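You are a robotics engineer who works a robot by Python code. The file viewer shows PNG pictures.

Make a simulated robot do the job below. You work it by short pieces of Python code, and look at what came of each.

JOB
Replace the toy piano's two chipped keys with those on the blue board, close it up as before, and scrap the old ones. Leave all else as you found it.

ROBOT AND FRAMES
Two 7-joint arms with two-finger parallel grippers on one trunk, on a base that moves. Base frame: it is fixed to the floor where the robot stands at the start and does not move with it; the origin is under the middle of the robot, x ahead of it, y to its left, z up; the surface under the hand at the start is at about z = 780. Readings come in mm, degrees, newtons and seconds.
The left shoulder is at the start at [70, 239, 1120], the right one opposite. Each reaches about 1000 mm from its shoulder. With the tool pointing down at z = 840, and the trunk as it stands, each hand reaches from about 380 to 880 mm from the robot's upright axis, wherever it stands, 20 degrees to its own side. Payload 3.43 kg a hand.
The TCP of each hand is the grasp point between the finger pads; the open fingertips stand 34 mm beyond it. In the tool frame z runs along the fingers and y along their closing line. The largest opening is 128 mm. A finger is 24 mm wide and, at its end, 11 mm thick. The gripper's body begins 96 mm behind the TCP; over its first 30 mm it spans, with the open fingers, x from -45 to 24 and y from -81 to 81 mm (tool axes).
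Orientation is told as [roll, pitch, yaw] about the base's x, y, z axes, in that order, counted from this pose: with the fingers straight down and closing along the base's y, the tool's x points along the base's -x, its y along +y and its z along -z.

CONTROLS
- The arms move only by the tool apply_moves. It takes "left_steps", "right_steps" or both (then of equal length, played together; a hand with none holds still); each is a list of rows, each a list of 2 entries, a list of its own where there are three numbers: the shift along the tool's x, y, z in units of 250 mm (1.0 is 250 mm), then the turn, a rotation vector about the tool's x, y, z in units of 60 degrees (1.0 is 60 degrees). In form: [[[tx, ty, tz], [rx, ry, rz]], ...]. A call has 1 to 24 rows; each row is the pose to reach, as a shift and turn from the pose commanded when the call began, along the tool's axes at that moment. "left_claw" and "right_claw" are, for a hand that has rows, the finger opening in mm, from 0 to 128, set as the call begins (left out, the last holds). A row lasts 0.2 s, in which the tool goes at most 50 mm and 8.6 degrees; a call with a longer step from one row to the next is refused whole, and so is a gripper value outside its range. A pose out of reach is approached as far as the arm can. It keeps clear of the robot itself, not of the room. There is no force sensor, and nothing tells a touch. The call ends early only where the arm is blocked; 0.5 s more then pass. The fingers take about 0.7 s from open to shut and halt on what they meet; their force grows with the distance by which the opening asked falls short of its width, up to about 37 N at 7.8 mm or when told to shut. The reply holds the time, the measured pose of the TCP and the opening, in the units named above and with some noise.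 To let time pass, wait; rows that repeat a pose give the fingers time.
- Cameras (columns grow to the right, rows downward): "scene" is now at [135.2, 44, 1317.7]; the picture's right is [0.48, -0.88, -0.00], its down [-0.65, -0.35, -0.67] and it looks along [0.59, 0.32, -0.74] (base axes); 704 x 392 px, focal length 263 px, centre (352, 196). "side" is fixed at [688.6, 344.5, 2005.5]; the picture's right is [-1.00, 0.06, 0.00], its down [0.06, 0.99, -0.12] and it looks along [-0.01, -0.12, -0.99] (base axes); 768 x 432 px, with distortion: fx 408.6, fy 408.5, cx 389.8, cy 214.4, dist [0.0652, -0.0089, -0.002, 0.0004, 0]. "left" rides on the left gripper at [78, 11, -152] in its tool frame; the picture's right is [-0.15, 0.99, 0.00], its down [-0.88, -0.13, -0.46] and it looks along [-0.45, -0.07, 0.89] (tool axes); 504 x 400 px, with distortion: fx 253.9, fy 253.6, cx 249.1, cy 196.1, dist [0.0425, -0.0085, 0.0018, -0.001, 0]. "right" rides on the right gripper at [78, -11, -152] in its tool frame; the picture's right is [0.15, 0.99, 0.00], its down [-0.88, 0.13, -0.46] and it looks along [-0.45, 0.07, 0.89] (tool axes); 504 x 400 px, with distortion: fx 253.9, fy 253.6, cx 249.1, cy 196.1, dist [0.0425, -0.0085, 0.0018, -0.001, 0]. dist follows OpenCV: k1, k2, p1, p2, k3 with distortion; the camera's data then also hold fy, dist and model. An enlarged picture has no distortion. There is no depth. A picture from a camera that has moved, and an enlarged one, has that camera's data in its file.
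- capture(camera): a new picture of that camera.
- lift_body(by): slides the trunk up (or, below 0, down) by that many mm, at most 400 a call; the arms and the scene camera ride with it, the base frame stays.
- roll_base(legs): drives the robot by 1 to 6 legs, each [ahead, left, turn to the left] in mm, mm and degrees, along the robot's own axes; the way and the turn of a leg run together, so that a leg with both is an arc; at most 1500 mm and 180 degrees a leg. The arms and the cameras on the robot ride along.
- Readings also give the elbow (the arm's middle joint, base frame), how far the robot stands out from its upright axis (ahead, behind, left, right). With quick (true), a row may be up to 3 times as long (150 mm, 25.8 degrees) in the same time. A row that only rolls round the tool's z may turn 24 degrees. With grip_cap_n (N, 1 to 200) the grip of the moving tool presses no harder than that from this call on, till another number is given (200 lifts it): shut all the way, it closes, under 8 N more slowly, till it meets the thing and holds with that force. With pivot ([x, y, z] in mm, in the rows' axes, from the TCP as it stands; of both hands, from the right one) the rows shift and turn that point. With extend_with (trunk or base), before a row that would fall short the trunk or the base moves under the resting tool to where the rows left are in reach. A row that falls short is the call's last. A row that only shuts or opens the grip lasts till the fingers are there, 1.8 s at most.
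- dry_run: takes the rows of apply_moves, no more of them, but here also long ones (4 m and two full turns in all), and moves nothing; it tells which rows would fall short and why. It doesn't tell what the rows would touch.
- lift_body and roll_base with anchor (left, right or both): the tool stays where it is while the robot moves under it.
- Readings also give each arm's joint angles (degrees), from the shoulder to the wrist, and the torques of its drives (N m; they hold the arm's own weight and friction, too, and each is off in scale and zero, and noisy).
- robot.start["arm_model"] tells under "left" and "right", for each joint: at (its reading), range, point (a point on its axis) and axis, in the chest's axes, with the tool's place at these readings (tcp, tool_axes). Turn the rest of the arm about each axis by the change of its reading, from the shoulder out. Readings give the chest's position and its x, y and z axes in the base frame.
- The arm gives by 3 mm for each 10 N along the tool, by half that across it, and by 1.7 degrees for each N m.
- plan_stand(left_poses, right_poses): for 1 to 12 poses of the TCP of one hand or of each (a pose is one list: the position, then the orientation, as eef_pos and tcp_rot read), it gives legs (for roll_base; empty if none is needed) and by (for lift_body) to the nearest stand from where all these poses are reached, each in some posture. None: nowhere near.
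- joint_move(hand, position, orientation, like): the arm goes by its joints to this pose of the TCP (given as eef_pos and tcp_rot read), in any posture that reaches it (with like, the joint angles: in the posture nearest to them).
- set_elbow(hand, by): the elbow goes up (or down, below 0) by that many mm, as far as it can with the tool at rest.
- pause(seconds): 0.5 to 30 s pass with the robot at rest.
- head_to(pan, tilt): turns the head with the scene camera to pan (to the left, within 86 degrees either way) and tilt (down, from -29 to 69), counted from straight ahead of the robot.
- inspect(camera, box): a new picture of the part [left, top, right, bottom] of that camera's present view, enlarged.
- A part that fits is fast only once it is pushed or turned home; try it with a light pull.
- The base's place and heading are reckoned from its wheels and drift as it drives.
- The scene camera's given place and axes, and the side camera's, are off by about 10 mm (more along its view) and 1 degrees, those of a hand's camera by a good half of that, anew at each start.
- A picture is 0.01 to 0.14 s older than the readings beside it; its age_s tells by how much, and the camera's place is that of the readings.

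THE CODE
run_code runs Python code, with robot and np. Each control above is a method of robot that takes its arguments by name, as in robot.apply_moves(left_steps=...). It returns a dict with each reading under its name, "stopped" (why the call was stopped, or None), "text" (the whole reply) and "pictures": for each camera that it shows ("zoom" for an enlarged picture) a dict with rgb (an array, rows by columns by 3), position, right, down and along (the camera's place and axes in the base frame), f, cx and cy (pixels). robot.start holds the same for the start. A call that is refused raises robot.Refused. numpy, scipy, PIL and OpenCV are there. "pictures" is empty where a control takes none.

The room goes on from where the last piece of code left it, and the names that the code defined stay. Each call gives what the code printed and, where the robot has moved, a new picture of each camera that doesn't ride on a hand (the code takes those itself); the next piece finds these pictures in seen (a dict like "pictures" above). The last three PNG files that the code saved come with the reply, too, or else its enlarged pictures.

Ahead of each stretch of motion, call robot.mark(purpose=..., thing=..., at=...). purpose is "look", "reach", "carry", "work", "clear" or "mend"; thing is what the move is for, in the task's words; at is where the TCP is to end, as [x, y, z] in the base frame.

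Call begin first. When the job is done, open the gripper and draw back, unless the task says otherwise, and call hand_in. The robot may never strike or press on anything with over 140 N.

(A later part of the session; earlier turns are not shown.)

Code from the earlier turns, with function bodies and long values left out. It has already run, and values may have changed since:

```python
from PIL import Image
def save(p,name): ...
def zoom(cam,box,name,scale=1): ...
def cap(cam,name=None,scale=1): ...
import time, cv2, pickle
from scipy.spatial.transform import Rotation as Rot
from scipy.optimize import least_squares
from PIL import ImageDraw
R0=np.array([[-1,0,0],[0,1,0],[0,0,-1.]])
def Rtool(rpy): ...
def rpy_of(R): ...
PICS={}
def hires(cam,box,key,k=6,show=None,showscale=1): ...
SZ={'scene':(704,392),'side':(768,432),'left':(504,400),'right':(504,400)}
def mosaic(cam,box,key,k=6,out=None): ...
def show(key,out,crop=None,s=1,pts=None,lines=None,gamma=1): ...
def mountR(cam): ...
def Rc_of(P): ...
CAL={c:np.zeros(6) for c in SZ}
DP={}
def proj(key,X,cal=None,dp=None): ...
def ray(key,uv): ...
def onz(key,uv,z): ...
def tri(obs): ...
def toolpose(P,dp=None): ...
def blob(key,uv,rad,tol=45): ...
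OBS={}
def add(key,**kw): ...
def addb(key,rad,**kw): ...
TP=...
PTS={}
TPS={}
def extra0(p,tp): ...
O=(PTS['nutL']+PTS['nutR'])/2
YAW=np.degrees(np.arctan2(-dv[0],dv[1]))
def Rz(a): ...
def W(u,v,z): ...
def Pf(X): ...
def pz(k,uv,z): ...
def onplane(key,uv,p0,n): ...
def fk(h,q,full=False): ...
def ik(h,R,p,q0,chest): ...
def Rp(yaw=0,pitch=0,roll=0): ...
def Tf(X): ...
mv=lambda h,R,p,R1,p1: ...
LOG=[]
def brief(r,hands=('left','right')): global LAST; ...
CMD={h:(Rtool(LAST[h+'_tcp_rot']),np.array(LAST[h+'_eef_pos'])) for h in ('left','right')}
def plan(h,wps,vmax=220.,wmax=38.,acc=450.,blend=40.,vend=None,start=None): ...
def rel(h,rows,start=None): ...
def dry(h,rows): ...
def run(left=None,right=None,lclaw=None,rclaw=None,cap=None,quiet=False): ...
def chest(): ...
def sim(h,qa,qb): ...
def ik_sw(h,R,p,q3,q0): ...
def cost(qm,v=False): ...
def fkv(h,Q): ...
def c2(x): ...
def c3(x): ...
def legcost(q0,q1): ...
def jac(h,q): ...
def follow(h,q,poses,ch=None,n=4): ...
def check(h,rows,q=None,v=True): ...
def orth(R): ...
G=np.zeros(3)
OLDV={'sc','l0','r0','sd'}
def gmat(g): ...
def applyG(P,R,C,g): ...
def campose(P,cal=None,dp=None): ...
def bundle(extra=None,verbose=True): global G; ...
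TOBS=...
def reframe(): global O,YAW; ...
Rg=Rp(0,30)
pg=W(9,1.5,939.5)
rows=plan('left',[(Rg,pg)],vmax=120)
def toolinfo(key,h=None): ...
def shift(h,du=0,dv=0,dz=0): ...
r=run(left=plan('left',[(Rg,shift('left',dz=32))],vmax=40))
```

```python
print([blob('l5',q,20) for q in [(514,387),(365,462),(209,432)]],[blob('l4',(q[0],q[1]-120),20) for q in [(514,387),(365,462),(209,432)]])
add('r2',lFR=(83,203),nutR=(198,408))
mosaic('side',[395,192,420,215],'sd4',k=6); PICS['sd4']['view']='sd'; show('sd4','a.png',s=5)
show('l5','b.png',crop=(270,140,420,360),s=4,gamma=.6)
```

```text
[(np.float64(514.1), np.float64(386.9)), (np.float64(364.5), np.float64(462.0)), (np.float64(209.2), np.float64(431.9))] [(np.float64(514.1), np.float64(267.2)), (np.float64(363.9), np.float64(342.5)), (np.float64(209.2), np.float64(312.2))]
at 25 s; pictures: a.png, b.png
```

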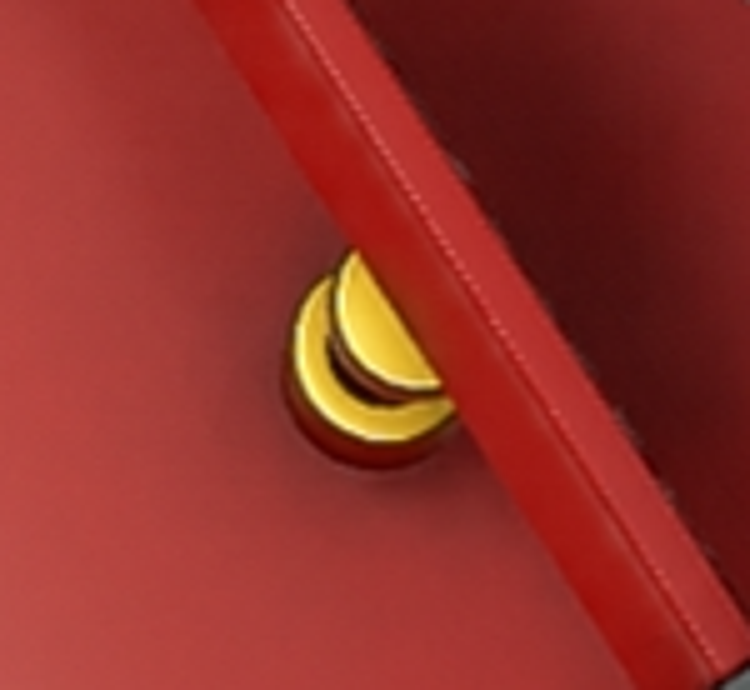

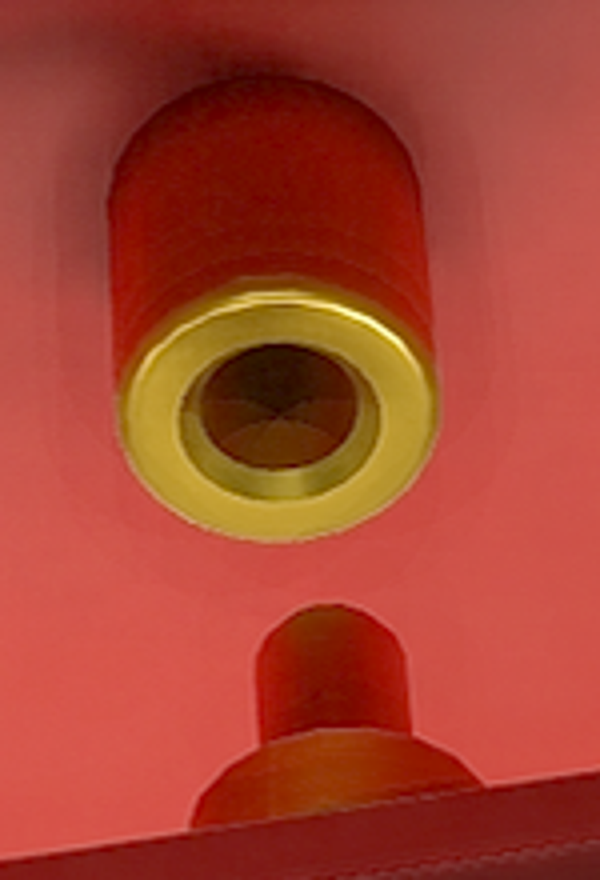

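```python
add('l5',boss=(339.6,244.8)); add('sd4',boss=(74.8,71.2))
s=bundle(extra0); reframe(); print('boss',Pf(PTS['boss']).round(1),'sock',Pf(PTS['sock']).round(1),'lid',Pf(PTS['lFL']).round(1))
Rt,pt=toolpose(PICS['l4']); PEG=(PTS['boss']-pt)@Rt   # collar's underside, in the tool frame
Rst=Rt.T@Rz(YAW)
print('peg in tool',PEG.round(1))
def circ(c,r,n=24): return [np.array(c)+r*np.array([np.cos(a),np.sin(a),0]) for a in np.linspace(0,2*np.pi,n+1)]
Rt5,pt5=toolpose(PICS['l5']); c=pt5+Rt5@PEG
show('l5','a.png',crop=(270,140,420,360),s=4,gamma=.6,lines=[proj('l5',circ(PTS['boss'],8)),proj('l5',circ(PTS['boss']*[1,1,0]+[0,0,PTS['lFL'][2]],8)),proj('l5',circ(c,7)),proj('l5',circ(c-[0,0,12],3))])
Rs=Rp(-12,30); psock=PTS['sock']-Rs@PEG
rowsL=plan('left',[(Rg,shift('left',dv=30,dz=20),20),(Rs,psock+Rz(YAW)@[-90,15,110],80),(Rs,psock+[0,0,50],20),(Rs,psock+[0,0,24])]); check('left',rowsL); dry('left',rowsL); print(Pf(psock))
```

```text
cost 65.1 rms 1.42 G [ 1.42 -0.91 -0.46]
  big lBR r1 [2.5 5.7]
  big bFR l0 [-0.3  4.9]
  big bFR s3b [-3.2  5.9]
  big trFL sc1 [3.7 0.9]
scene [ 2.07 -1.93  3.56  0.71 -0.81 -1.05]
side [ 1.36  1.31 12.94 -0.54  0.08 -0.11]
left [ 5.36  3.32 -1.22 -0.02  0.06  0.  ]
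right [-2.67  1.61 -3.81 -0.56  0.14 -0.49]
O [616.9 184.    0. ] YAW 28.29
boss [ 16.2   0.3 892.5] sock [297.6 234.9 804.9] lid [-64.4 129.8 874.6]
peg in tool [17.8 -0.9 46.1]
left 13 rows; end q [  74.   30.  -99.   57. -111.   42. -144.] margins [89. 42. 47. 30. 29. 25. 28.] elbow b 329.0 491.0 zmin 1211.0 end elbow [-151.  406. 1211.]
left 13 every row is in reach
[290.26184829 237.33606124 853.720246  ]
at 25 s; pictures: scene, side, a.png
```

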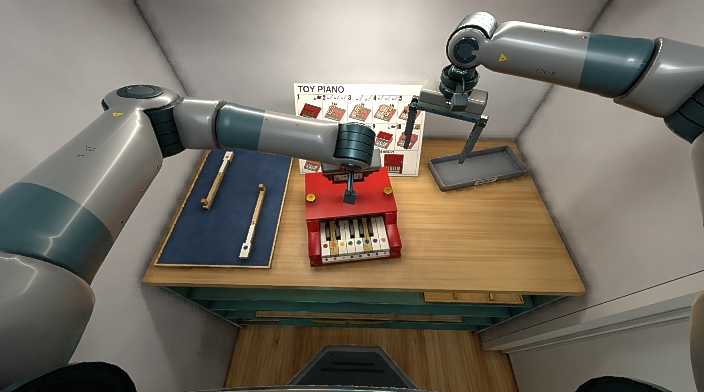

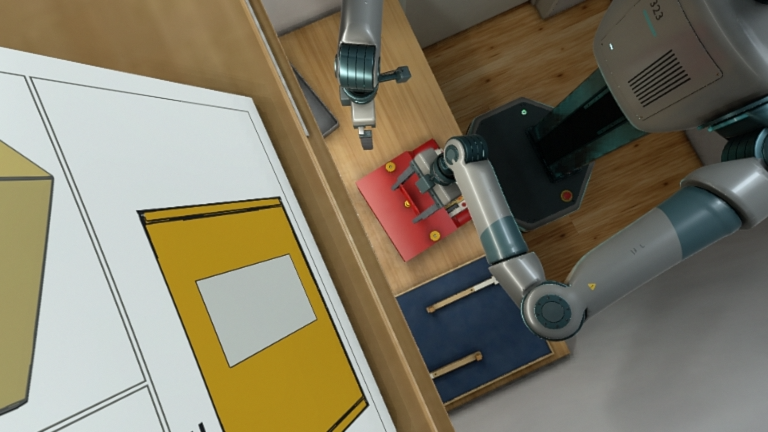

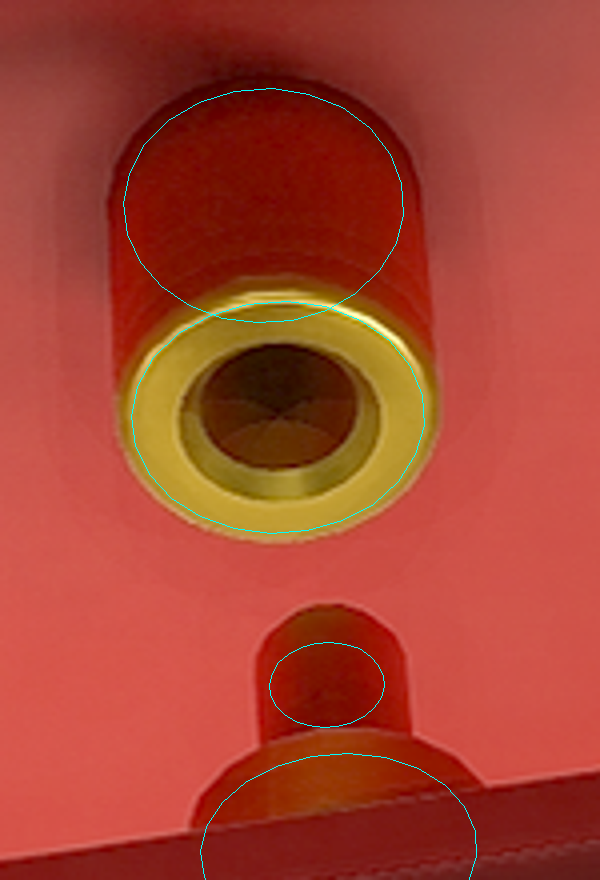

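```python
Rs=Rp(-8,30); psock=PTS['sock']-Rs@PEG
rowsL=plan('left',[(Rp(-2,30),W(170,110,1000),90),(Rs,psock+Rz(YAW)@[-10,-4,70],40),(Rs,psock+[0,0,25])]); ok,Q,E=check('left',rowsL); print(ok,E[:,1].round())
print([Pf(p).round().tolist() for R,p in rowsL])
# right hand: over the right nut
q=LAST['right_joint angles']
for yaw in (0,-45,-90,-135,-180,-225,-270):
    o=follow('right',q,plan('right',[(Rp(yaw/2),W(0,-160,1000)),(Rp(yaw),W(0,-112.6,910))])); print(yaw,o[-1][0].round(),o[-1][1].round())
```

```text
left 12 rows; end q [  73.   29.  -97.   58. -116.   44. -138.] margins [89. 42. 49. 34. 29. 26. 34.] elbow b 327.0 428.0 zmin 1206.0 end elbow [-151.  403. 1206.]
True [327. 343. 365. 383. 399. 412. 421. 427. 428. 420. 408. 403.]
[[17.0, 7.0, 973.0], [39.0, 22.0, 977.0], [73.0, 45.0, 983.0], [109.0, 69.0, 989.0], [144.0, 95.0, 990.0], [177.0, 123.0, 985.0], [207.0, 152.0, 973.0], [234.0, 182.0, 955.0], [261.0, 211.0, 937.0], [282.0, 233.0, 912.0], [288.0, 236.0, 887.0], [290.0, 237.0, 879.0]]
0 [  77.   24.  -98.   92. -103.   78. -119.] [-130. -406. 1226.]
-45 [  76.   25.  -96.   92. -104.   79.  -74.] [-132. -407. 1219.]
-90 [  74.   25.  -94.   92. -105.   80.  -29.] [-134. -408. 1212.]
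-135 [  73.   25.  -92.   92. -106.   82.   15.] [-137. -408. 1204.]
-180 [  71.   25.  -90.   92. -107.   83.   60.] [-140. -408. 1195.]
-225 [  70.   25.  -87.   92. -108.   85.  104.] [-143. -408. 1185.]
-270 [  68.   25.  -84.   92. -110.   87.  149.] [-147. -407. 1175.]
at 25 s; pictures: none, as the robot has not moved
```

```python
rowsL=plan('left',[(Rp(-2,30),W(145,135,1000),90),(Rs,psock+Rz(YAW)@[-18,0,70],40),(Rs,psock+[0,0,25])]); ok,Q,E=check('left',rowsL); assert ok
print([Pf(p).round().tolist() for R,p in rowsL])
robot.mark(purpose='carry',thing='music stand',at=psock.round().tolist())
r=run(left=rowsL)
mosaic('left',[150,60,350,240],'l6',k=4); toolinfo('l6')
Rt,pt=toolpose(PICS['l6']); c=pt+Rt@PEG; print('peg',Pf(c).round(1))
show('l6','a.png',lines=[proj('l6',circ(PTS['sock'],9)),proj('l6',circ(c-[0,0,14],4))])
show('l6','b.png',crop=(270,140,420,360),s=4,gamma=.6)
```

```text
left 12 rows; end q [  73.   29.  -98.   58. -115.   44. -138.] margins [89. 42. 49. 34. 29. 26. 34.] elbow b 328.0 444.0 zmin 1207.0 end elbow [-150.  403. 1207.]
[[16.0, 9.0, 973.0], [34.0, 27.0, 977.0], [64.0, 55.0, 983.0], [95.0, 85.0, 989.0], [126.0, 115.0, 990.0], [158.0, 144.0, 984.0], [190.0, 171.0, 972.0], [221.0, 196.0, 954.0], [252.0, 221.0, 936.0], [277.0, 236.0, 911.0], [287.0, 237.0, 887.0], [290.0, 237.0, 879.0]]
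t 28.6 stopped None base [66.0, -36.5, 20.5] chest [74.2, -34.3, 1321.6] out [872.0, 299.0, 504.0, 548.0]
  left uvz [287.3 233.6 877.9] rpy [ -0.1 -30.   -7.9] gap 89.4 q [  74.   30.  -98.   61. -117.   45. -135.] elbow(bench) [-151.  412. 1211.]
   read-cmd [-2.9 -3.2 -0.8] [-0.09  0.01  0.06] tq [28.5, 1.86, 5.73, 2.23, -0.64, -0.29, 0.1]
tool by cam [288.7 233.5 879.8] [ -0.13 -30.16  -7.93] read [287.3 233.6 877.9] cmd [290.1 236.8 878.7]
peg [296.3 231.4 830.9]
at 29 s; pictures: scene, side, a.png, b.png
```

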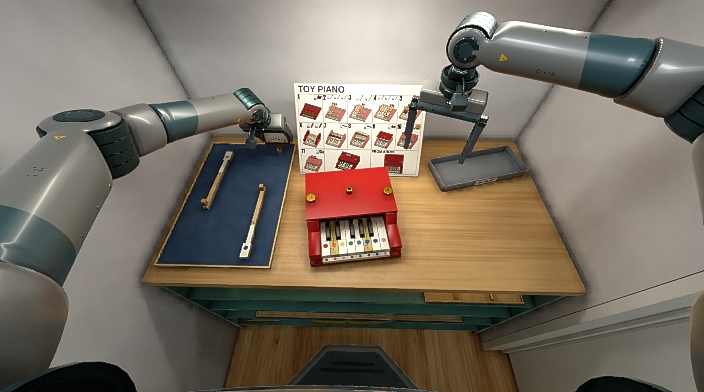

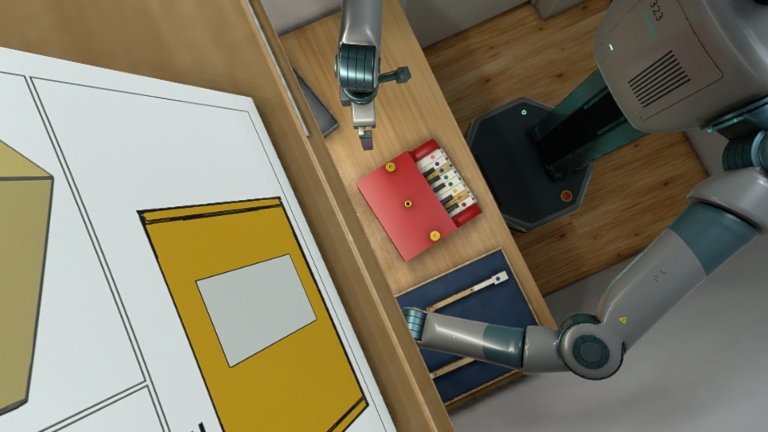

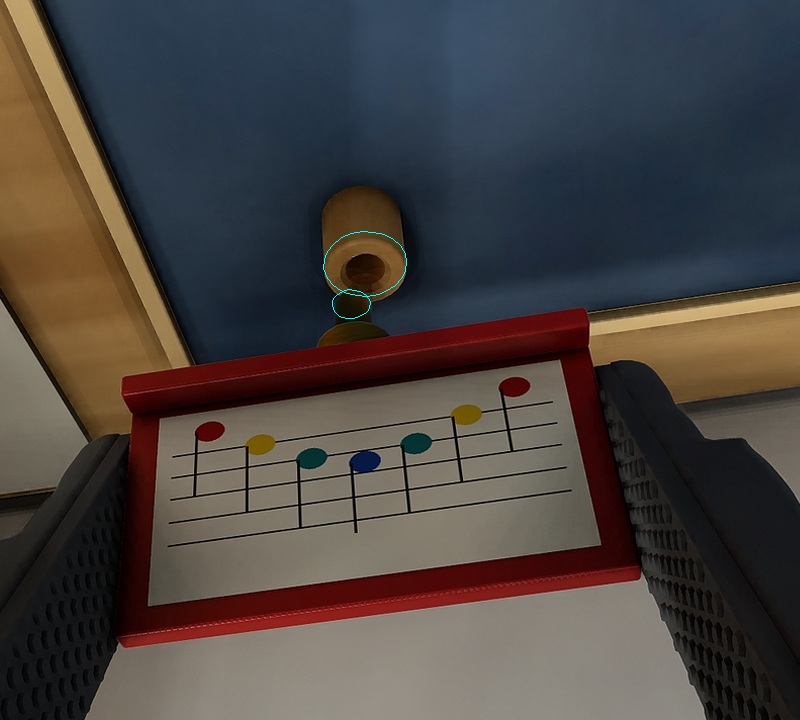

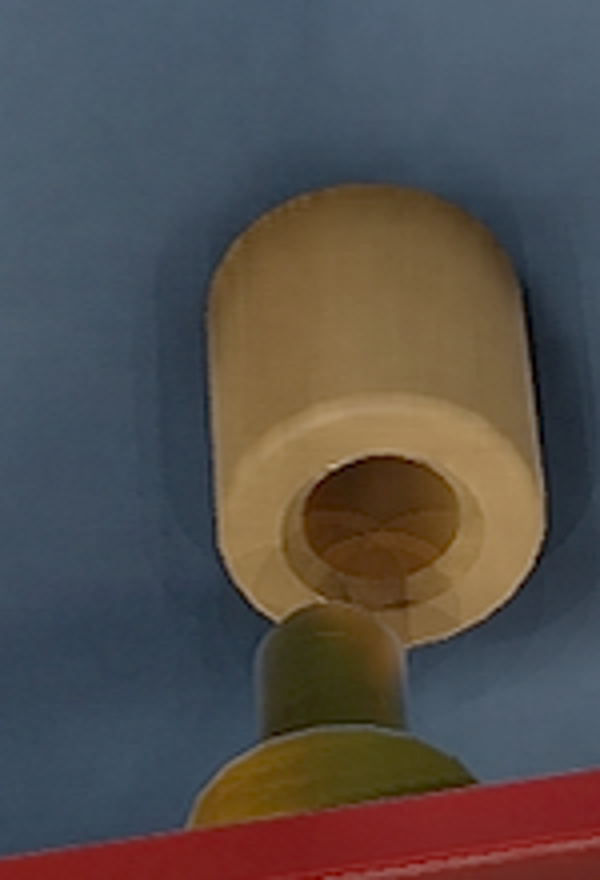

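```python
add('l6',sock=(365.5,272.4))
s=bundle(extra0); reframe(); print('boss',Pf(PTS['boss']).round(1),'sock',Pf(PTS['sock']).round(1),DP['l6'].round(2))
def depth(key,X): R,C=campose(PICS[key]); return (X-C)@R[:,2]
d5=depth('l5',PTS['boss']); C,d=ray('l6',(365.5,272.4)); X=C+d*(d5*202/203)/(d@campose(PICS['l6'])[0][:,2]); print('by size',Pf(X).round(1))
Rt,pt=toolpose(PICS['l4']); PEG=(PTS['boss']-pt)@Rt
Rt,pt=toolpose(PICS['l6']); c=pt+Rt@PEG; print('peg',Pf(c).round(1))
```

```text
cost 65.8 rms 1.42 G [ 1.51 -0.6  -0.49]
  big lBR r1 [2.4 5.9]
  big bFR l0 [-0.4  4.8]
  big bFR s3b [-3.3  5.9]
  big trFL sc1 [3.6 0.9]
scene [ 1.63 -1.66  3.55  0.75 -0.78 -0.98]
side [ 1.75  0.97 12.6  -0.56  0.06 -0.05]
left [ 5.49  3.17 -1.29 -0.06  0.02  0.06]
right [-2.7   1.57 -3.88 -0.55  0.15 -0.44]
O [617.1 184.1   0. ] YAW 28.2
boss [ 16.2   0.3 892.3] sock [297.8 234.9 805.3] [-0.07 -0.31 -0.08  0.05 -0.01 -0.  ]
by size [298.3 234.8 804.8]
peg [295.6 231.8 830.3]
at 29 s; pictures: none, as the robot has not moved
```

```python
SOCK=W(298.0,234.9,805.1)
r=run(left=plan('left',[(Rs,CMD['left'][1]+(SOCK+[0,0,17]-c))],vmax=40))
mosaic('left',[200,90,290,160],'l7',k=6); toolinfo('l7')
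Rt,pt=toolpose(PICS['l7'],DP['l6']); c=pt+Rt@PEG; print('peg',Pf(c).round(1))
show('l7','a.png',s=2,gamma=.6)
```

```text
t 29.5 stopped None base [66.0, -36.5, 20.5] chest [74.2, -34.2, 1321.6] out [875.0, 299.0, 501.0, 548.0]
  left uvz [290.2 237.4 871.8] rpy [ -0.1 -30.   -7.8] gap 89.4 q [  73.   30.  -97.   59. -117.   44. -137.] elbow(bench) [-154.  407. 1204.]
   read-cmd [-1.7 -2.9  1.3] [-0.09  0.01  0.06] tq [28.11, 1.4, 5.23, 1.11, -0.62, -0.58, 0.14]
tool by cam [292.4 237.3 871.9] [ -0.13 -30.13  -7.68] read [290.2 237.4 871.8] cmd [292.  240.3 870.5]
peg [299.8 235.2 822.5]
at 29 s; pictures: scene, side, a.png
```

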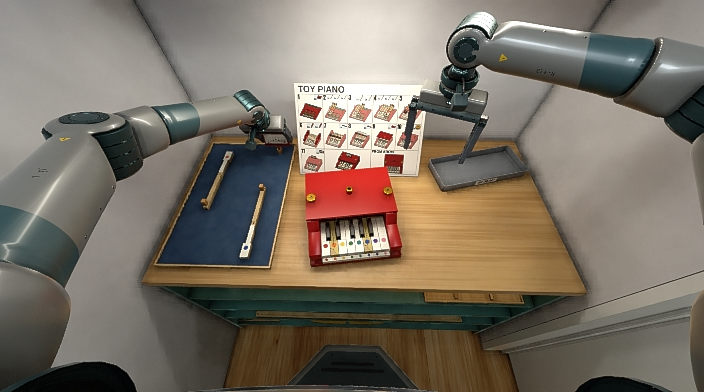

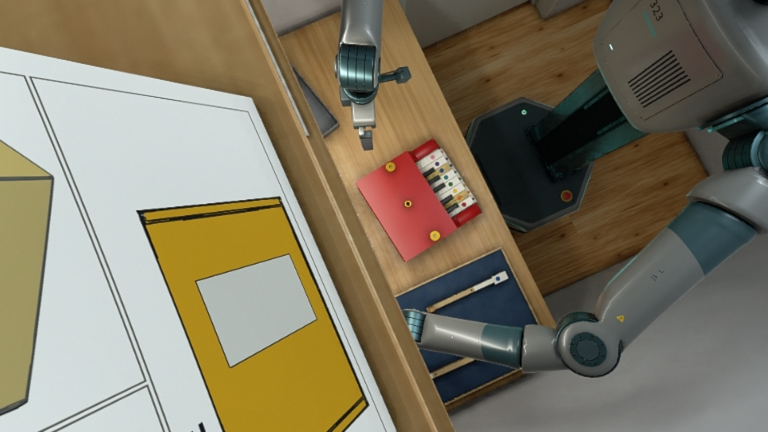

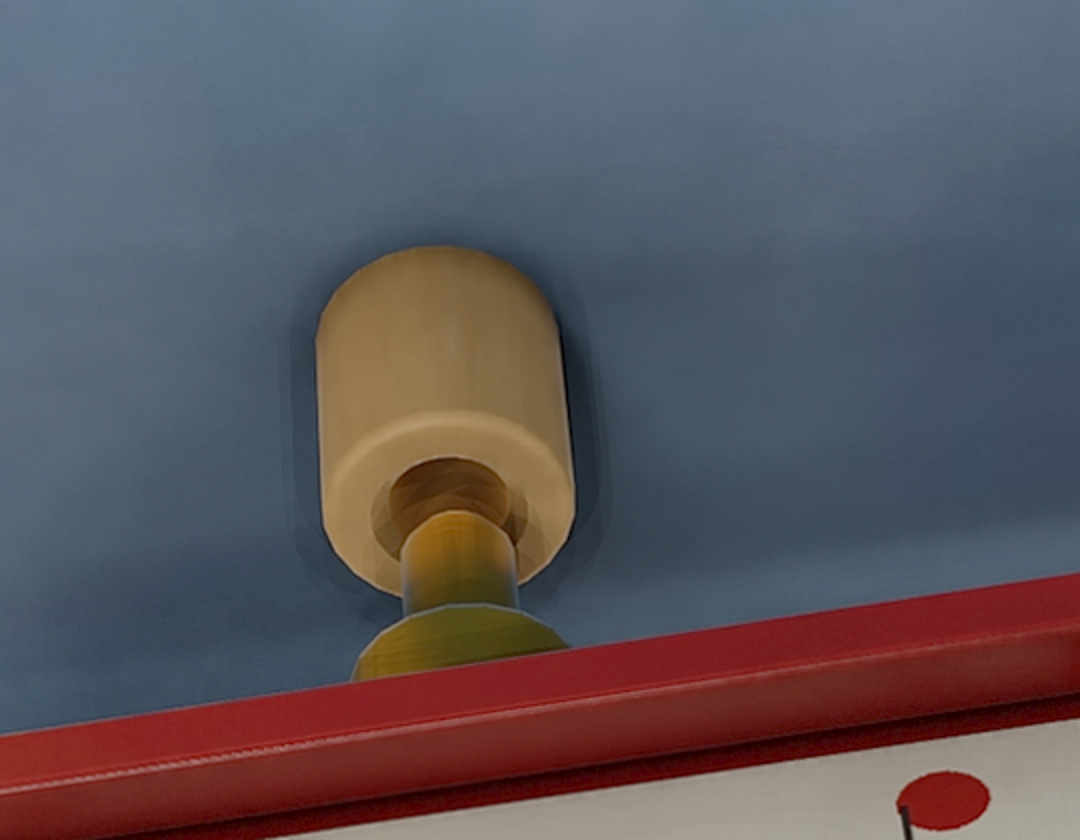

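```python
DP['l7']=DP['l6'].copy()
Xs=onz('l7',(224.8,257.8),805.1); print('socket seen at',Pf(Xs).round(1),'peg',Pf(c).round(1))
dxy=(Xs-c)*[1,1,0]; p0=CMD['left'][1]
r=run(left=plan('left',[(Rs,p0+dxy+[0,0,-2],1),(Rs,p0+dxy+[0,0,-17.3])],vmax=25))
mosaic('left',[150,90,350,240],'l8',k=4,out='a.png'); toolinfo('l8')
print([blob('l8',q,20) for q in [(514,267),(364,342),(209,312)]])
```

```text
socket seen at [299.5 235.2 805.1] peg [299.8 235.2 822.5]
t 30.6 stopped None base [66.0, -36.5, 20.5] chest [74.5, -34.6, 1321.7] out [876.0, 299.0, 493.0, 549.0]
  left uvz [291.  237.9 854. ] rpy [ -0.4 -30.3  -7.8] gap 89.4 q [  71.   29.  -97.   56. -117.   42. -137.] elbow(bench) [-152.  401. 1193.]
   read-cmd [-0.6 -2.5  0.8] [-0.38 -0.25 -0.09] tq [26.1, 3.33, 4.17, 1.0, -0.7, 0.44, 0.01]
tool by cam [290.7 238.9 855.8] [ -0.35 -30.25  -7.62] read [291.  237.9 854. ] cmd [291.6 240.4 853.2]
[(np.float64(514.2), np.float64(266.6)), (np.float64(364.6), np.float64(341.2)), (np.float64(209.4), np.float64(311.1))]
at 31 s; pictures: scene, side, a.png
```

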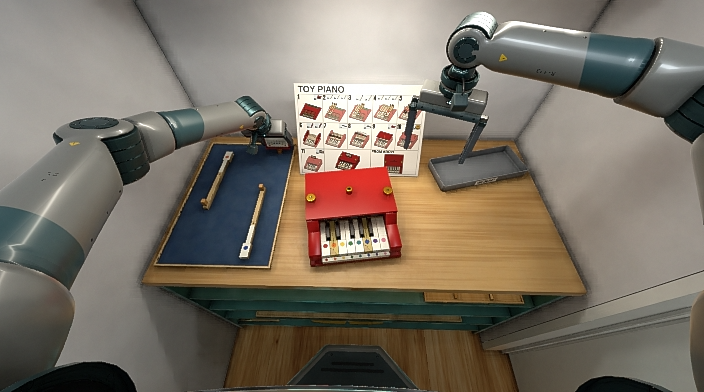

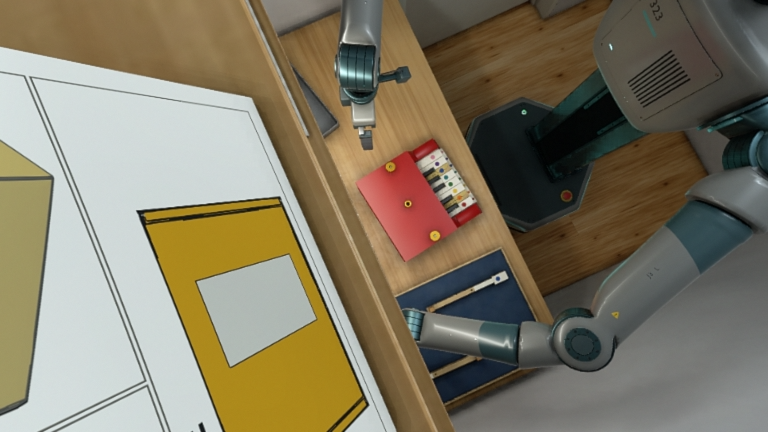

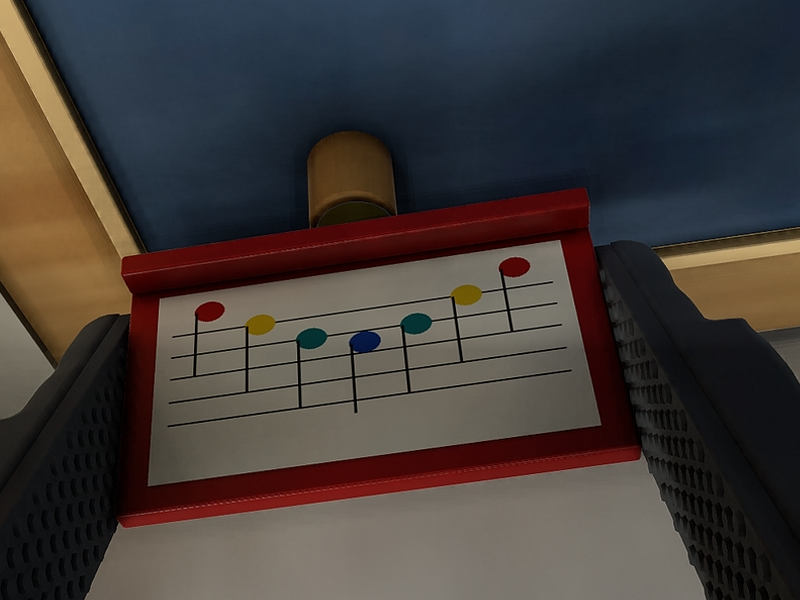

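```python
STAND_PARK=CMD['left']
pback=CMD['left'][1]-75*Rs[:,2]
robot.mark(purpose='clear',thing='music stand',at=pback.round().tolist())
rows=[CMD['left']]*2+plan('left',[(Rs,pback)],vmax=150); ok,_,_=check('left',rows); assert ok
r=run(left=rows,lclaw=104)
Rc,pc=chest()
def posture(h,R,p,q3s,q0):
    for q3 in q3s:
        q,e=ik_sw(h,R,p,q3,np.array(q0,float)); print('   ',q.round(),round(e,1),'elbow',Tf(Rc@fk(h,q,True)[2][3]+pc).round())
for n,R,p in [('blue ham',Rp(-8),W(113,281,840)),('blue ham up',Rp(-8),W(113,281,920)),('or ham',Rp(171),W(73,457,840)),('or ham up',Rp(171),W(73,457,900)),('D ham',Rp(0),W(85,58,865)),('A ham',Rp(0),W(85,-36,865)),('over',Rp(0),W(85,58,960))]:
    print(n); posture('left',R,p,(-15,-30,-50,-70,-130),[50,30,-50,80,-130,90,-50])
```

```text
left 7 rows; end q [  76.   37.  -98.   73. -120.   50. -129.] margins [94. 51. 49. 52. 44. 65. 32.] elbow b 395.0 451.0 zmin 1191.0 end elbow [-169.  451. 1232.]
t 32.7 stopped None base [66.0, -36.5, 20.5] chest [73.9, -34.3, 1321.6] out [836.0, 299.0, 551.0, 548.0]
  left uvz [252.9 244.6 918.1] rpy [ -0.4 -30.3  -7.8] gap 104.6 q [  76.   37.  -98.   75. -122.   50. -128.] elbow(bench) [-172.  455. 1237.]
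   read-cmd [-1.6 -0.9 -0. ] [-0.38 -0.25 -0.09] tq [27.27, 3.32, 5.76, 1.48, -0.58, -0.36, 0.09]
blue ham
    [  36.   17.  -15.   75. -157.  107. -170.] 0.0 elbow [-255.  339. 1006.]
    [  39.   25.  -30.   75. -142.  101. -160.] 0.0 elbow [-249.  389. 1035.]
    [  47.   33.  -50.   75. -127.   92. -151.] 0.0 elbow [-234.  435. 1083.]
    [  57.   38.  -70.   75. -115.   82. -145.] 0.0 elbow [-216.  459. 1135.]
    [  88.   33. -130.   75.  -80.   50. -141.] 0.0 elbow [-149.  435. 1288.]
blue ham up
    [  40.   18.  -15.   82. -153.  117. -167.] 0.0 elbow [-235.  350. 1029.]
    [  44.   27.  -30.   82. -137.  110. -156.] 0.0 elbow [-232.  405. 1062.]
    [  52.   36.  -50.   82. -122.  100. -147.] 0.0 elbow [-222.  453. 1117.]
    [  63.   41.  -70.   82. -110.   89. -142.] 0.0 elbow [-209.  478. 1175.]
    [  97.   36. -130.   82.  -78.   55. -139.] 0.0 elbow [-159.  453. 1343.]
or ham
    [  29.   37.  -15.   80. -140.  101.    4.] 0.0 elbow [-326.  473. 1034.]
    [  33.   45.  -30.   80. -128.   94.   12.] 0.0 elbow [-325.  512. 1073.]
    [  42.   52.  -50.   80. -117.   84.   18.] 0.0 elbow [-315.  543. 1125.]
    [  53.   56.  -70.   80. -108.   75.   22.] 0.0 elbow [-301.  558. 1170.]
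    [  88.   52. -130.   80.  -82.   49.   24.] 0.0 elbow [-237.  543. 1293.]
or ham up
    [  32.   40.  -15.   85. -136.  108.    7.] 0.0 elbow [-317.  489. 1054.]
    [  36.   48.  -30.   85. -124.  100.   15.] 0.0 elbow [-320.  528. 1097.]
    [  46.   55.  -50.   85. -114.   90.   20.] 0.0 elbow [-315.  558. 1152.]
    [  58.   59.  -70.   85. -105.   81.   24.] 0.0 elbow [-304.  572. 1199.]
    [  95.   55. -130.   85.  -83.   55.   25.] 0.0 elbow [-253.  558. 1326.]
D ham
    [  40.   -1.  -24.   73. -164.  110. -147.] 9.4 elbow [-223.  201. 1014.]
    [  42.    2.  -30.   73. -158.  109. -142.] 0.0 elbow [-215.  221. 1021.]
    [  49.   11.  -50.   73. -138.  101. -129.] 0.0 elbow [-185.  280. 1061.]
    [  59.   16.  -70.   73. -121.   90. -121.] 0.0 elbow [-156.  315. 1116.]
    [  90.   11. -130.   73.  -76.   52. -115.] 0.0 elbow [ -96.  280. 1302.]
A ham
    [  46.   -9.  -29.   61. -164.  104. -141.] 14.6 elbow [-200.  142. 1048.]
    [  46.   -9.  -30.   61. -164.  104. -141.] 0.0 elbow [-201.  142. 1047.]
    [  52.   -1.  -50.   61. -143.   99. -129.] 0.0 elbow [-170.  192. 1076.]
    [  61.    4.  -70.   61. -124.   90. -121.] 0.0 elbow [-141.  223. 1121.]
    [  88.   -1. -130.   61.  -70.   55. -116.] 0.0 elbow [ -94.  191. 1286.]
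over
    [  45.   -3.  -21.   80. -164.  123. -146.] 6.4 elbow [-198.  192. 1041.]
    [  47.    3.  -30.   80. -153.  120. -138.] 0.0 elbow [-186.  228. 1053.]
    [  56.   13.  -50.   80. -131.  110. -124.] 0.0 elbow [-159.  293. 1102.]
    [  66.   19.  -70.   80. -114.   97. -116.] 0.0 elbow [-136.  331. 1167.]
    [ 100.   13. -130.   80.  -71.   56. -114.] 0.0 elbow [-101.  293. 1377.]
at 33 s; pictures: scene, side
```

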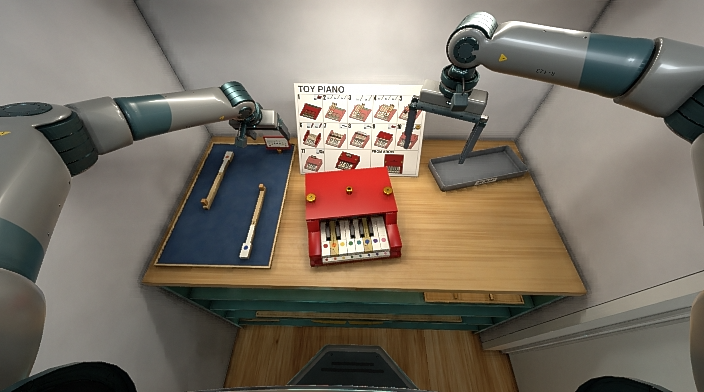

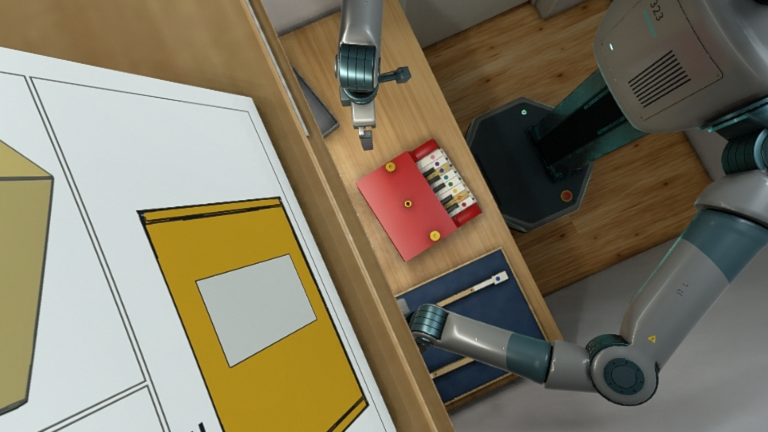

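```python
def ortho(key,z,ur,vr,res=.1,out=None,gamma=1,grid=None,frame=None):
    us=np.arange(ur[1],ur[0],-res); vs=np.arange(vr[1],vr[0],-res); V,U=np.meshgrid(vs,us)
    X=O+np.stack([U,V,np.zeros_like(U)+(z(U,V) if callable(z) else z)],-1)@Rz(YAW).T
    q=proj(key,X).astype(np.float32); a=cv2.remap(PICS[key]['rgb'],q[...,0],q[...,1],cv2.INTER_CUBIC)
    if gamma!=1: a=(255*(a/255.)**gamma).astype(np.uint8)
    if grid:
        im=Image.fromarray(a); d=ImageDraw.Draw(im)
        for u in np.arange(np.ceil(ur[0]/grid)*grid,ur[1],grid):
            y=(ur[1]-u)/res; d.line([0,y,8,y],fill=(0,255,255)); d.text((10,y-5),'%g'%u,fill=(0,255,255))
        for v in np.arange(np.ceil(vr[0]/grid)*grid,vr[1],grid):
            x=(vr[1]-v)/res; d.line([x,0,x,8],fill=(0,255,255)); d.text((x-8,10),'%g'%v,fill=(0,255,255))
        a=np.asarray(im)
    if out: Image.fromarray(a).save(out)
    return a
def nutfit(key,c,z):
    res=.1; a=ortho(key,z,(c[0]-20,c[0]+20),(c[1]-20,c[1]+20),res).astype(float)
    g=a[...,1]/(a[...,0]+10); m=(g>0.6).astype(np.uint8); m=cv2.morphologyEx(m,cv2.MORPH_CLOSE,np.ones((5,5)))
    n,lab=cv2.connectedComponents(m); k=np.bincount(lab[130:270,130:270][m[130:270,130:270]>0]).argmax()
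    ct=max(cv2.findContours((lab==k).astype(np.uint8),cv2.RETR_EXTERNAL,cv2.CHAIN_APPROX_NONE)[0],key=len)[:,0].astype(float)
    u=c[0]+20-ct[:,1]*res; v=c[1]+20-ct[:,0]*res
    def f(x):
        th=np.degrees(np.arctan2(v-x[1],u-x[0])); r_=np.hypot(u-x[0],v-x[1]); return r_*np.cos(np.radians((th-x[3]+15)%30-15))-x[2]
    s=min((least_squares(f,[c[0],c[1],13.5,a0],loss='cauchy',f_scale=.15) for a0 in (0,10,20)),key=lambda s:s.cost)
    return np.array([s.x[0],s.x[1],2*s.x[2],s.x[3]%30]).round(2)
mosaic('side',[350,130,490,270],'sd5'); PICS['sd5']['view']='sd'
print('R',nutfit('sd5',(0,-112.6),889),nutfit('l2',(0,-112.6),889),nutfit('r2',(0,-112.6),889))
print('L',nutfit('sd5',(0,112.6),889),nutfit('l2',(0,112.6),889))
ortho('sd5',889,(-25,25),(-140,140),.2,'a.png',grid=20)
show('l2','b.png',crop=(800,210,930,340),s=6,gamma=.6,lines=[proj('l2',circ(W(0,112.6,z),14)) for z in (889,877,874.6)])
```

```text
R [   0.13 -112.69   25.6    15.07] [   0.41 -112.64   25.19   15.24] [   0.53 -111.96   27.07   15.87]
L [ -0.14 112.28  25.89  15.12] [ -0.16 112.35  25.15  15.1 ]
at 33 s; pictures: a.png, b.png
```

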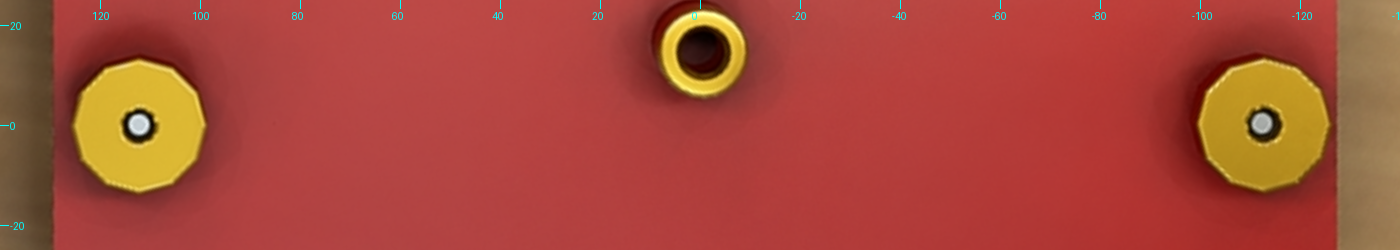

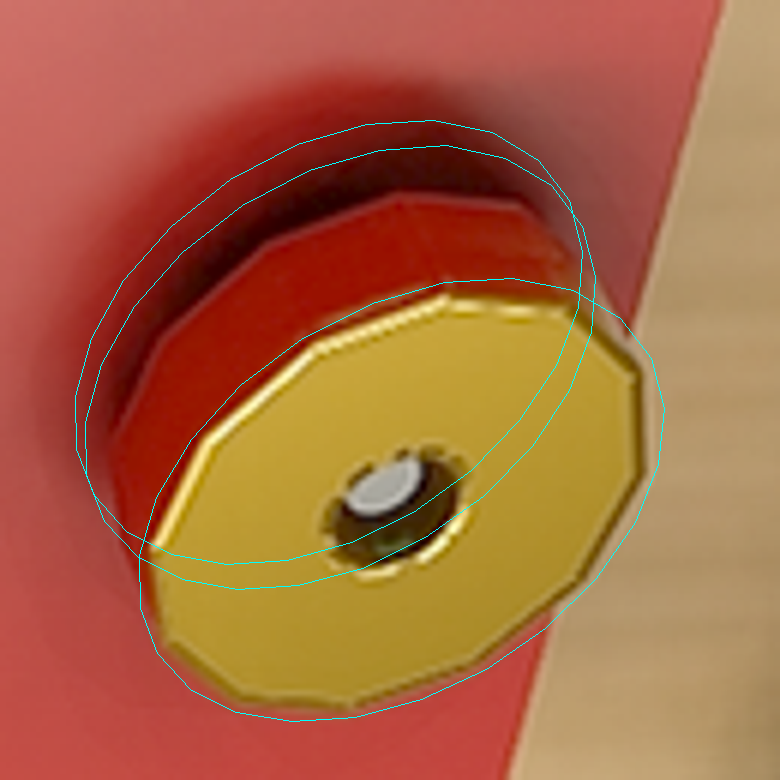

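```python
def run(left=None,right=None,lclaw=None,rclaw=None,cap=None,quick=False,quiet=False):
    rows={h:list(x) for h,x in (('left',left),('right',right)) if x is not None}
    N=max(len(x) for x in rows.values())
    for h in rows: rows[h]+=[rows[h][-1]]*(N-len(rows[h]))
    cuts=[0]
    # a call's rows must stay within half a turn of its start only if the rotation vector is wrapped; rel() unwraps it
    nc=int(np.ceil(N/24)); cuts=np.linspace(0,N,nc+1).round().astype(int)
    for c in range(nc):
        kw={h+'_steps':rel(h,rows[h][cuts[c]:cuts[c+1]]) for h in rows}
        if quick: kw['quick']=True
        if c==0:
            if lclaw is not None: kw['left_claw']=lclaw
            if rclaw is not None: kw['right_claw']=rclaw
            if cap is not None: kw['grip_cap_n']=cap
        r=robot.apply_moves(**kw)
        for h in rows: CMD[h]=rows[h][cuts[c+1]-1]
        if r['stopped'] or 'short' in r['text']: print('!!!',r['text']); break
    if quiet and not r['stopped']:
        global LAST; LAST={k:v for k,v in r.items() if k!='pictures'}; LOG.append(LAST); return r
    brief(r,list(rows))
    for h in rows:
        dR=np.degrees(Rot.from_matrix(Rtool(r[h+'_tcp_rot'])@CMD[h][0].T).as_rotvec())@Rz(YAW)
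        print('   read-cmd',((np.array(r[h+'_eef_pos'])-CMD[h][1])@Rz(YAW)).round(1),dR.round(2),'tq',r[h+'_joint torques'])
    if r['stopped']:
        for h in rows: CMD[h]=(Rtool(r[h+'_tcp_rot']),np.array(r[h+'_eef_pos']))
        raise RuntimeError('stopped: '+str(r['stopped']))
    return r
def rel(h,rows,start=None):
    R,p=start or CMD[h]; out=[]; prev=np.zeros(3)
    for R1,p1 in rows:
        v=Rot.from_matrix(R.T@R1).as_rotvec(); n=np.linalg.norm(v)
        if n>1e-6:
            alt=v*(1-2*np.pi/n)
            if np.linalg.norm(alt-prev)<np.linalg.norm(v-prev): v=alt
        prev=v; out.append([(R.T@(p1-p)/250).tolist(),(np.degrees(v)/60).tolist()])
    return out
NR=np.array([0.2,-112.6]); NL=np.array([-0.1,112.4])
rows=plan('right',[(Rp(-130),W(0,-160,1010),100),(Rp(-245),W(*NR,955),60),(Rp(-255),W(*NR,935))],wmax=95,acc=700)
ok,Q,E=check('right',rows); print(ok,Q[:,6].round()); dry('right',rows)
```

```text
right 14 rows; end q [  72.   25.  -86.   93. -107.   87.  135.] margins [82. 48. 55. 45. 57. 27. 37.] elbow b -491.0 -411.0 zmin 1199.0 end elbow [-139. -411. 1199.]
True [-93. -79. -59. -39. -19.   1.  21.  40.  60.  79.  98. 117. 131. 135.]
right 14 every row is in reach
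at 33 s; pictures: scene, side
```

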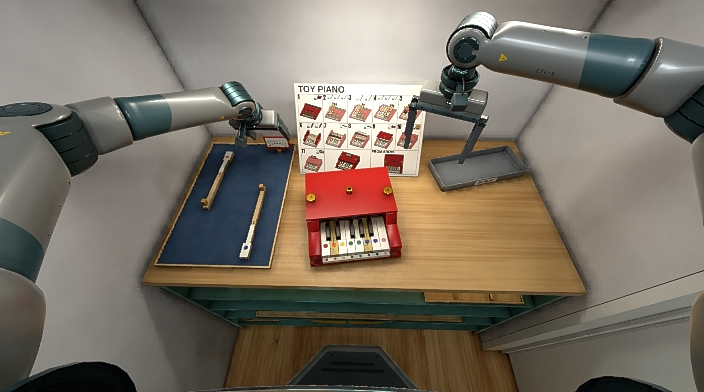

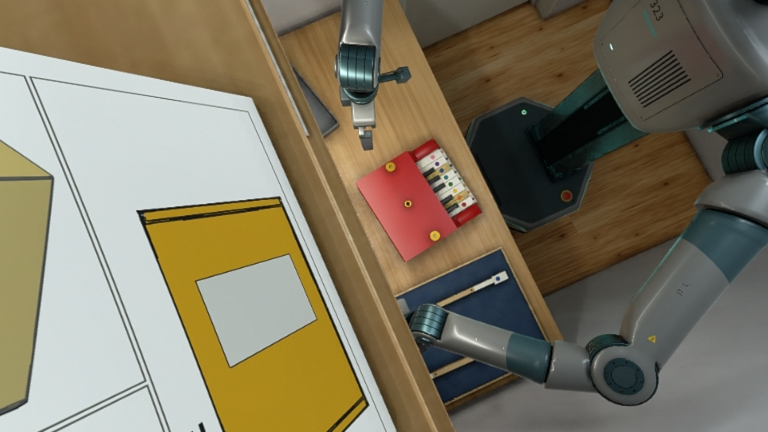

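```python
robot.mark(purpose='reach',thing='right lid nut',at=W(*NR,911.5).round().tolist())
r=run(right=rows,rclaw=44,quick=True)
mosaic('right',[130,40,390,240],'r3',k=4,out='a.png'); toolinfo('r3')
print(nutfit('r3',NR,889))
```

```text
t 36.6 stopped None base [66.0, -36.5, 20.5] chest [73.3, -34.0, 1317.7] out [836.0, 299.0, 553.0, 466.0]
  right uvz [   1.3 -111.7  935.9] rpy [ -0.2   0.3 105.3] gap 44.2 q [  72.   26.  -86.   95. -107.   88.  136.] elbow(bench) [-142. -412. 1199.]
   read-cmd [1.1 0.9 0.9] [-0.24 -0.27  0.3 ] tq [28.33, 1.2, 9.99, 2.86, 0.11, 0.04, 0.1]
tool by cam [   1.  -108.3  937.4] [ -0.17   0.11 105.38] read [   1.3 -111.7  935.9] cmd [   0.2 -112.6  935. ]
[  -2.68 -107.76   25.63   15.05]
at 37 s; pictures: scene, side, a.png
```

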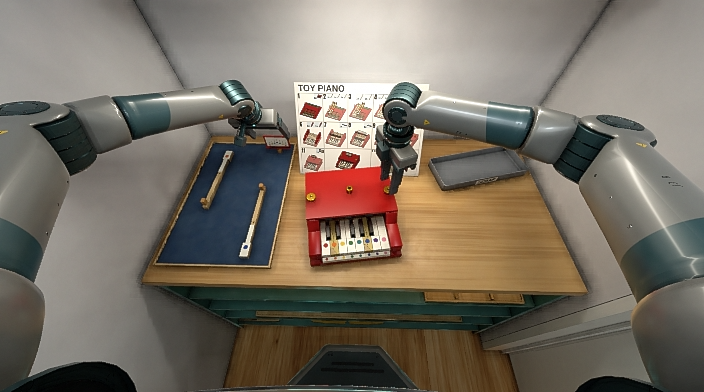

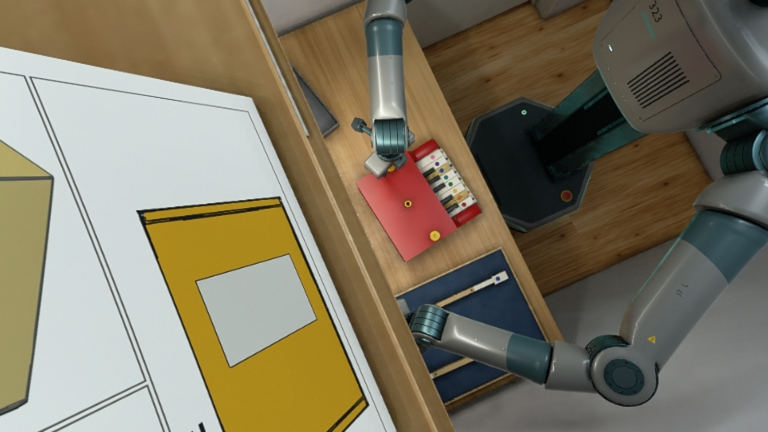

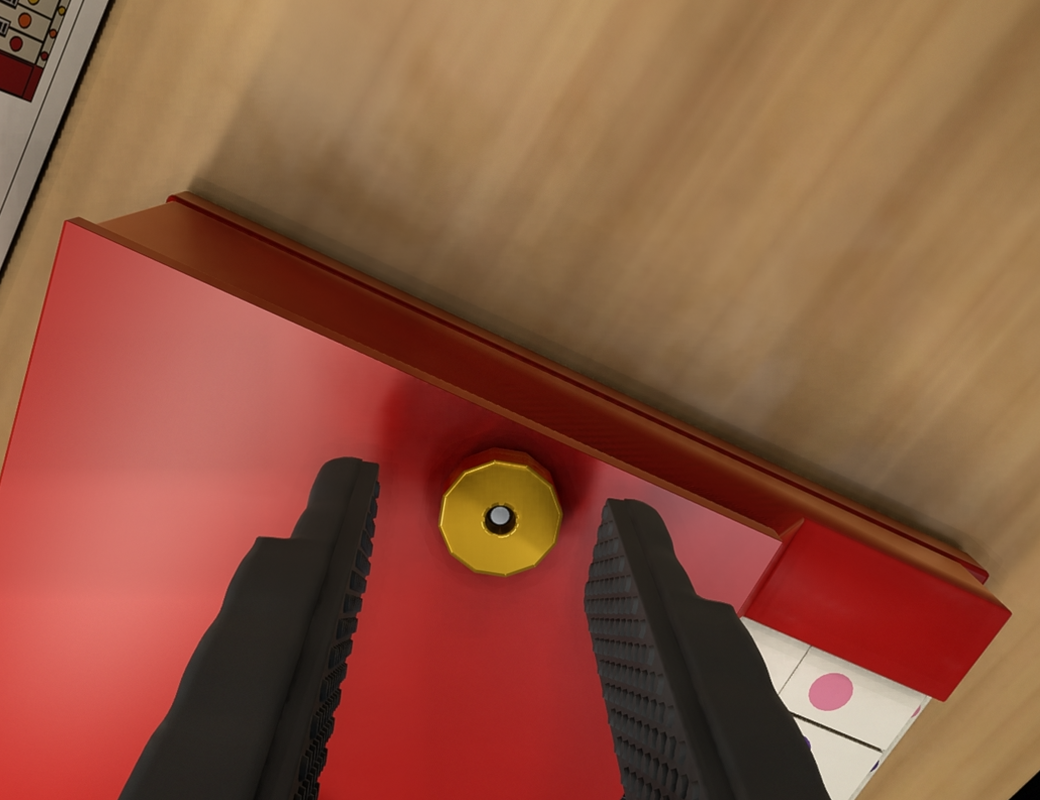

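```python
show('r3','a.png',crop=(280,420,700,680),s=3,gamma=.6)
add('r3',nutR=(500.5,518.3),lFR=(781,541),lBR=(65,221)); addb('r3',30,d8=(831,691))
del OBS['lBR']['r1']; del OBS['bFR']
def extra0(p,tp):
    o=[]
    for grp in (['lFL','lFR','lBL','lBR'],['d1','d3','d4','d5','d7','d8'],['nutL','nutR'],['nbhole','nohole'],['nbham','noham']):
        o+=[(p[g][2]-p[grp[0]][2])/0.3 for g in grp[1:]]
    return o
s=bundle(extra0); reframe(); print({v:DP[v].round(2) for v in DP})
Rt,pt=toolpose(PICS['r3']); print('tool',Pf(pt).round(1),'nut in tool',((PTS['nutR']-pt)@Rt).round(1))
print(proj('r3',[pt+Rt@np.array([x,y,34]) for x,y in ((11,-22.1),(-11,-22.1),(11,22.1),(-11,22.1))]).round())
```

```text
cost 42.4 rms 1.01 G [ 1.52 -0.43 -0.5 ]
  big trFL sc1 [3.9 0.9]
scene [ 0.98 -1.63  3.35  0.74 -0.81 -0.89]
side [ 1.68 -0.44 13.47 -0.62  0.17  0.1 ]
left [ 5.98  3.44 -2.48  0.02 -0.06  0.22]
right [-2.83  2.28 -4.12 -0.01  0.25 -0.29]
O [615.1 184.3   0. ] YAW 28.04
{'l0': array([-0.22,  0.48, -0.35, -0.06,  0.04,  0.  ]), 'r0': array([ 0.27, -0.37,  0.58,  0.03,  0.01, -0.04]), 'sc': array([-0.04,  0.02, -0.09, -0.02, -0.02,  0.04]), 'l2': array([ 0.43, -0.22, -0.17,  0.04, -0.01,  0.04]), 's2': array([ 0.06, -0.03,  0.  ,  0.  ,  0.01, -0.03]), 's3': array([-0.01,  0.01,  0.09,  0.02,  0.  , -0.02]), 'l3': array([ 0.66, -0.13,  0.12,  0.02,  0.07, -0.01]), 'l5': array([-0.15,  0.03,  0.  , -0.  , -0.02, -0.01]), 'r2': array([ 0.11,  0.13, -0.12, -0.02,  0.03,  0.01]), 'l6': array([-0.17, -0.2 , -0.06,  0.03, -0.03, -0.01]), 'l7': array([-0.07, -0.31, -0.08,  0.05, -0.01, -0.  ]), 'r3': array([ 0.19, -0.6 , -0.75,  0.1 ,  0.06,  0.02])}
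tool [   3.1 -110.6  937.7] nut in tool [ 0.6  3.6 47.3]
[[381. 475.]
 [369. 577.]
 [602. 508.]
 [580. 606.]]
at 37 s; pictures: a.png
```

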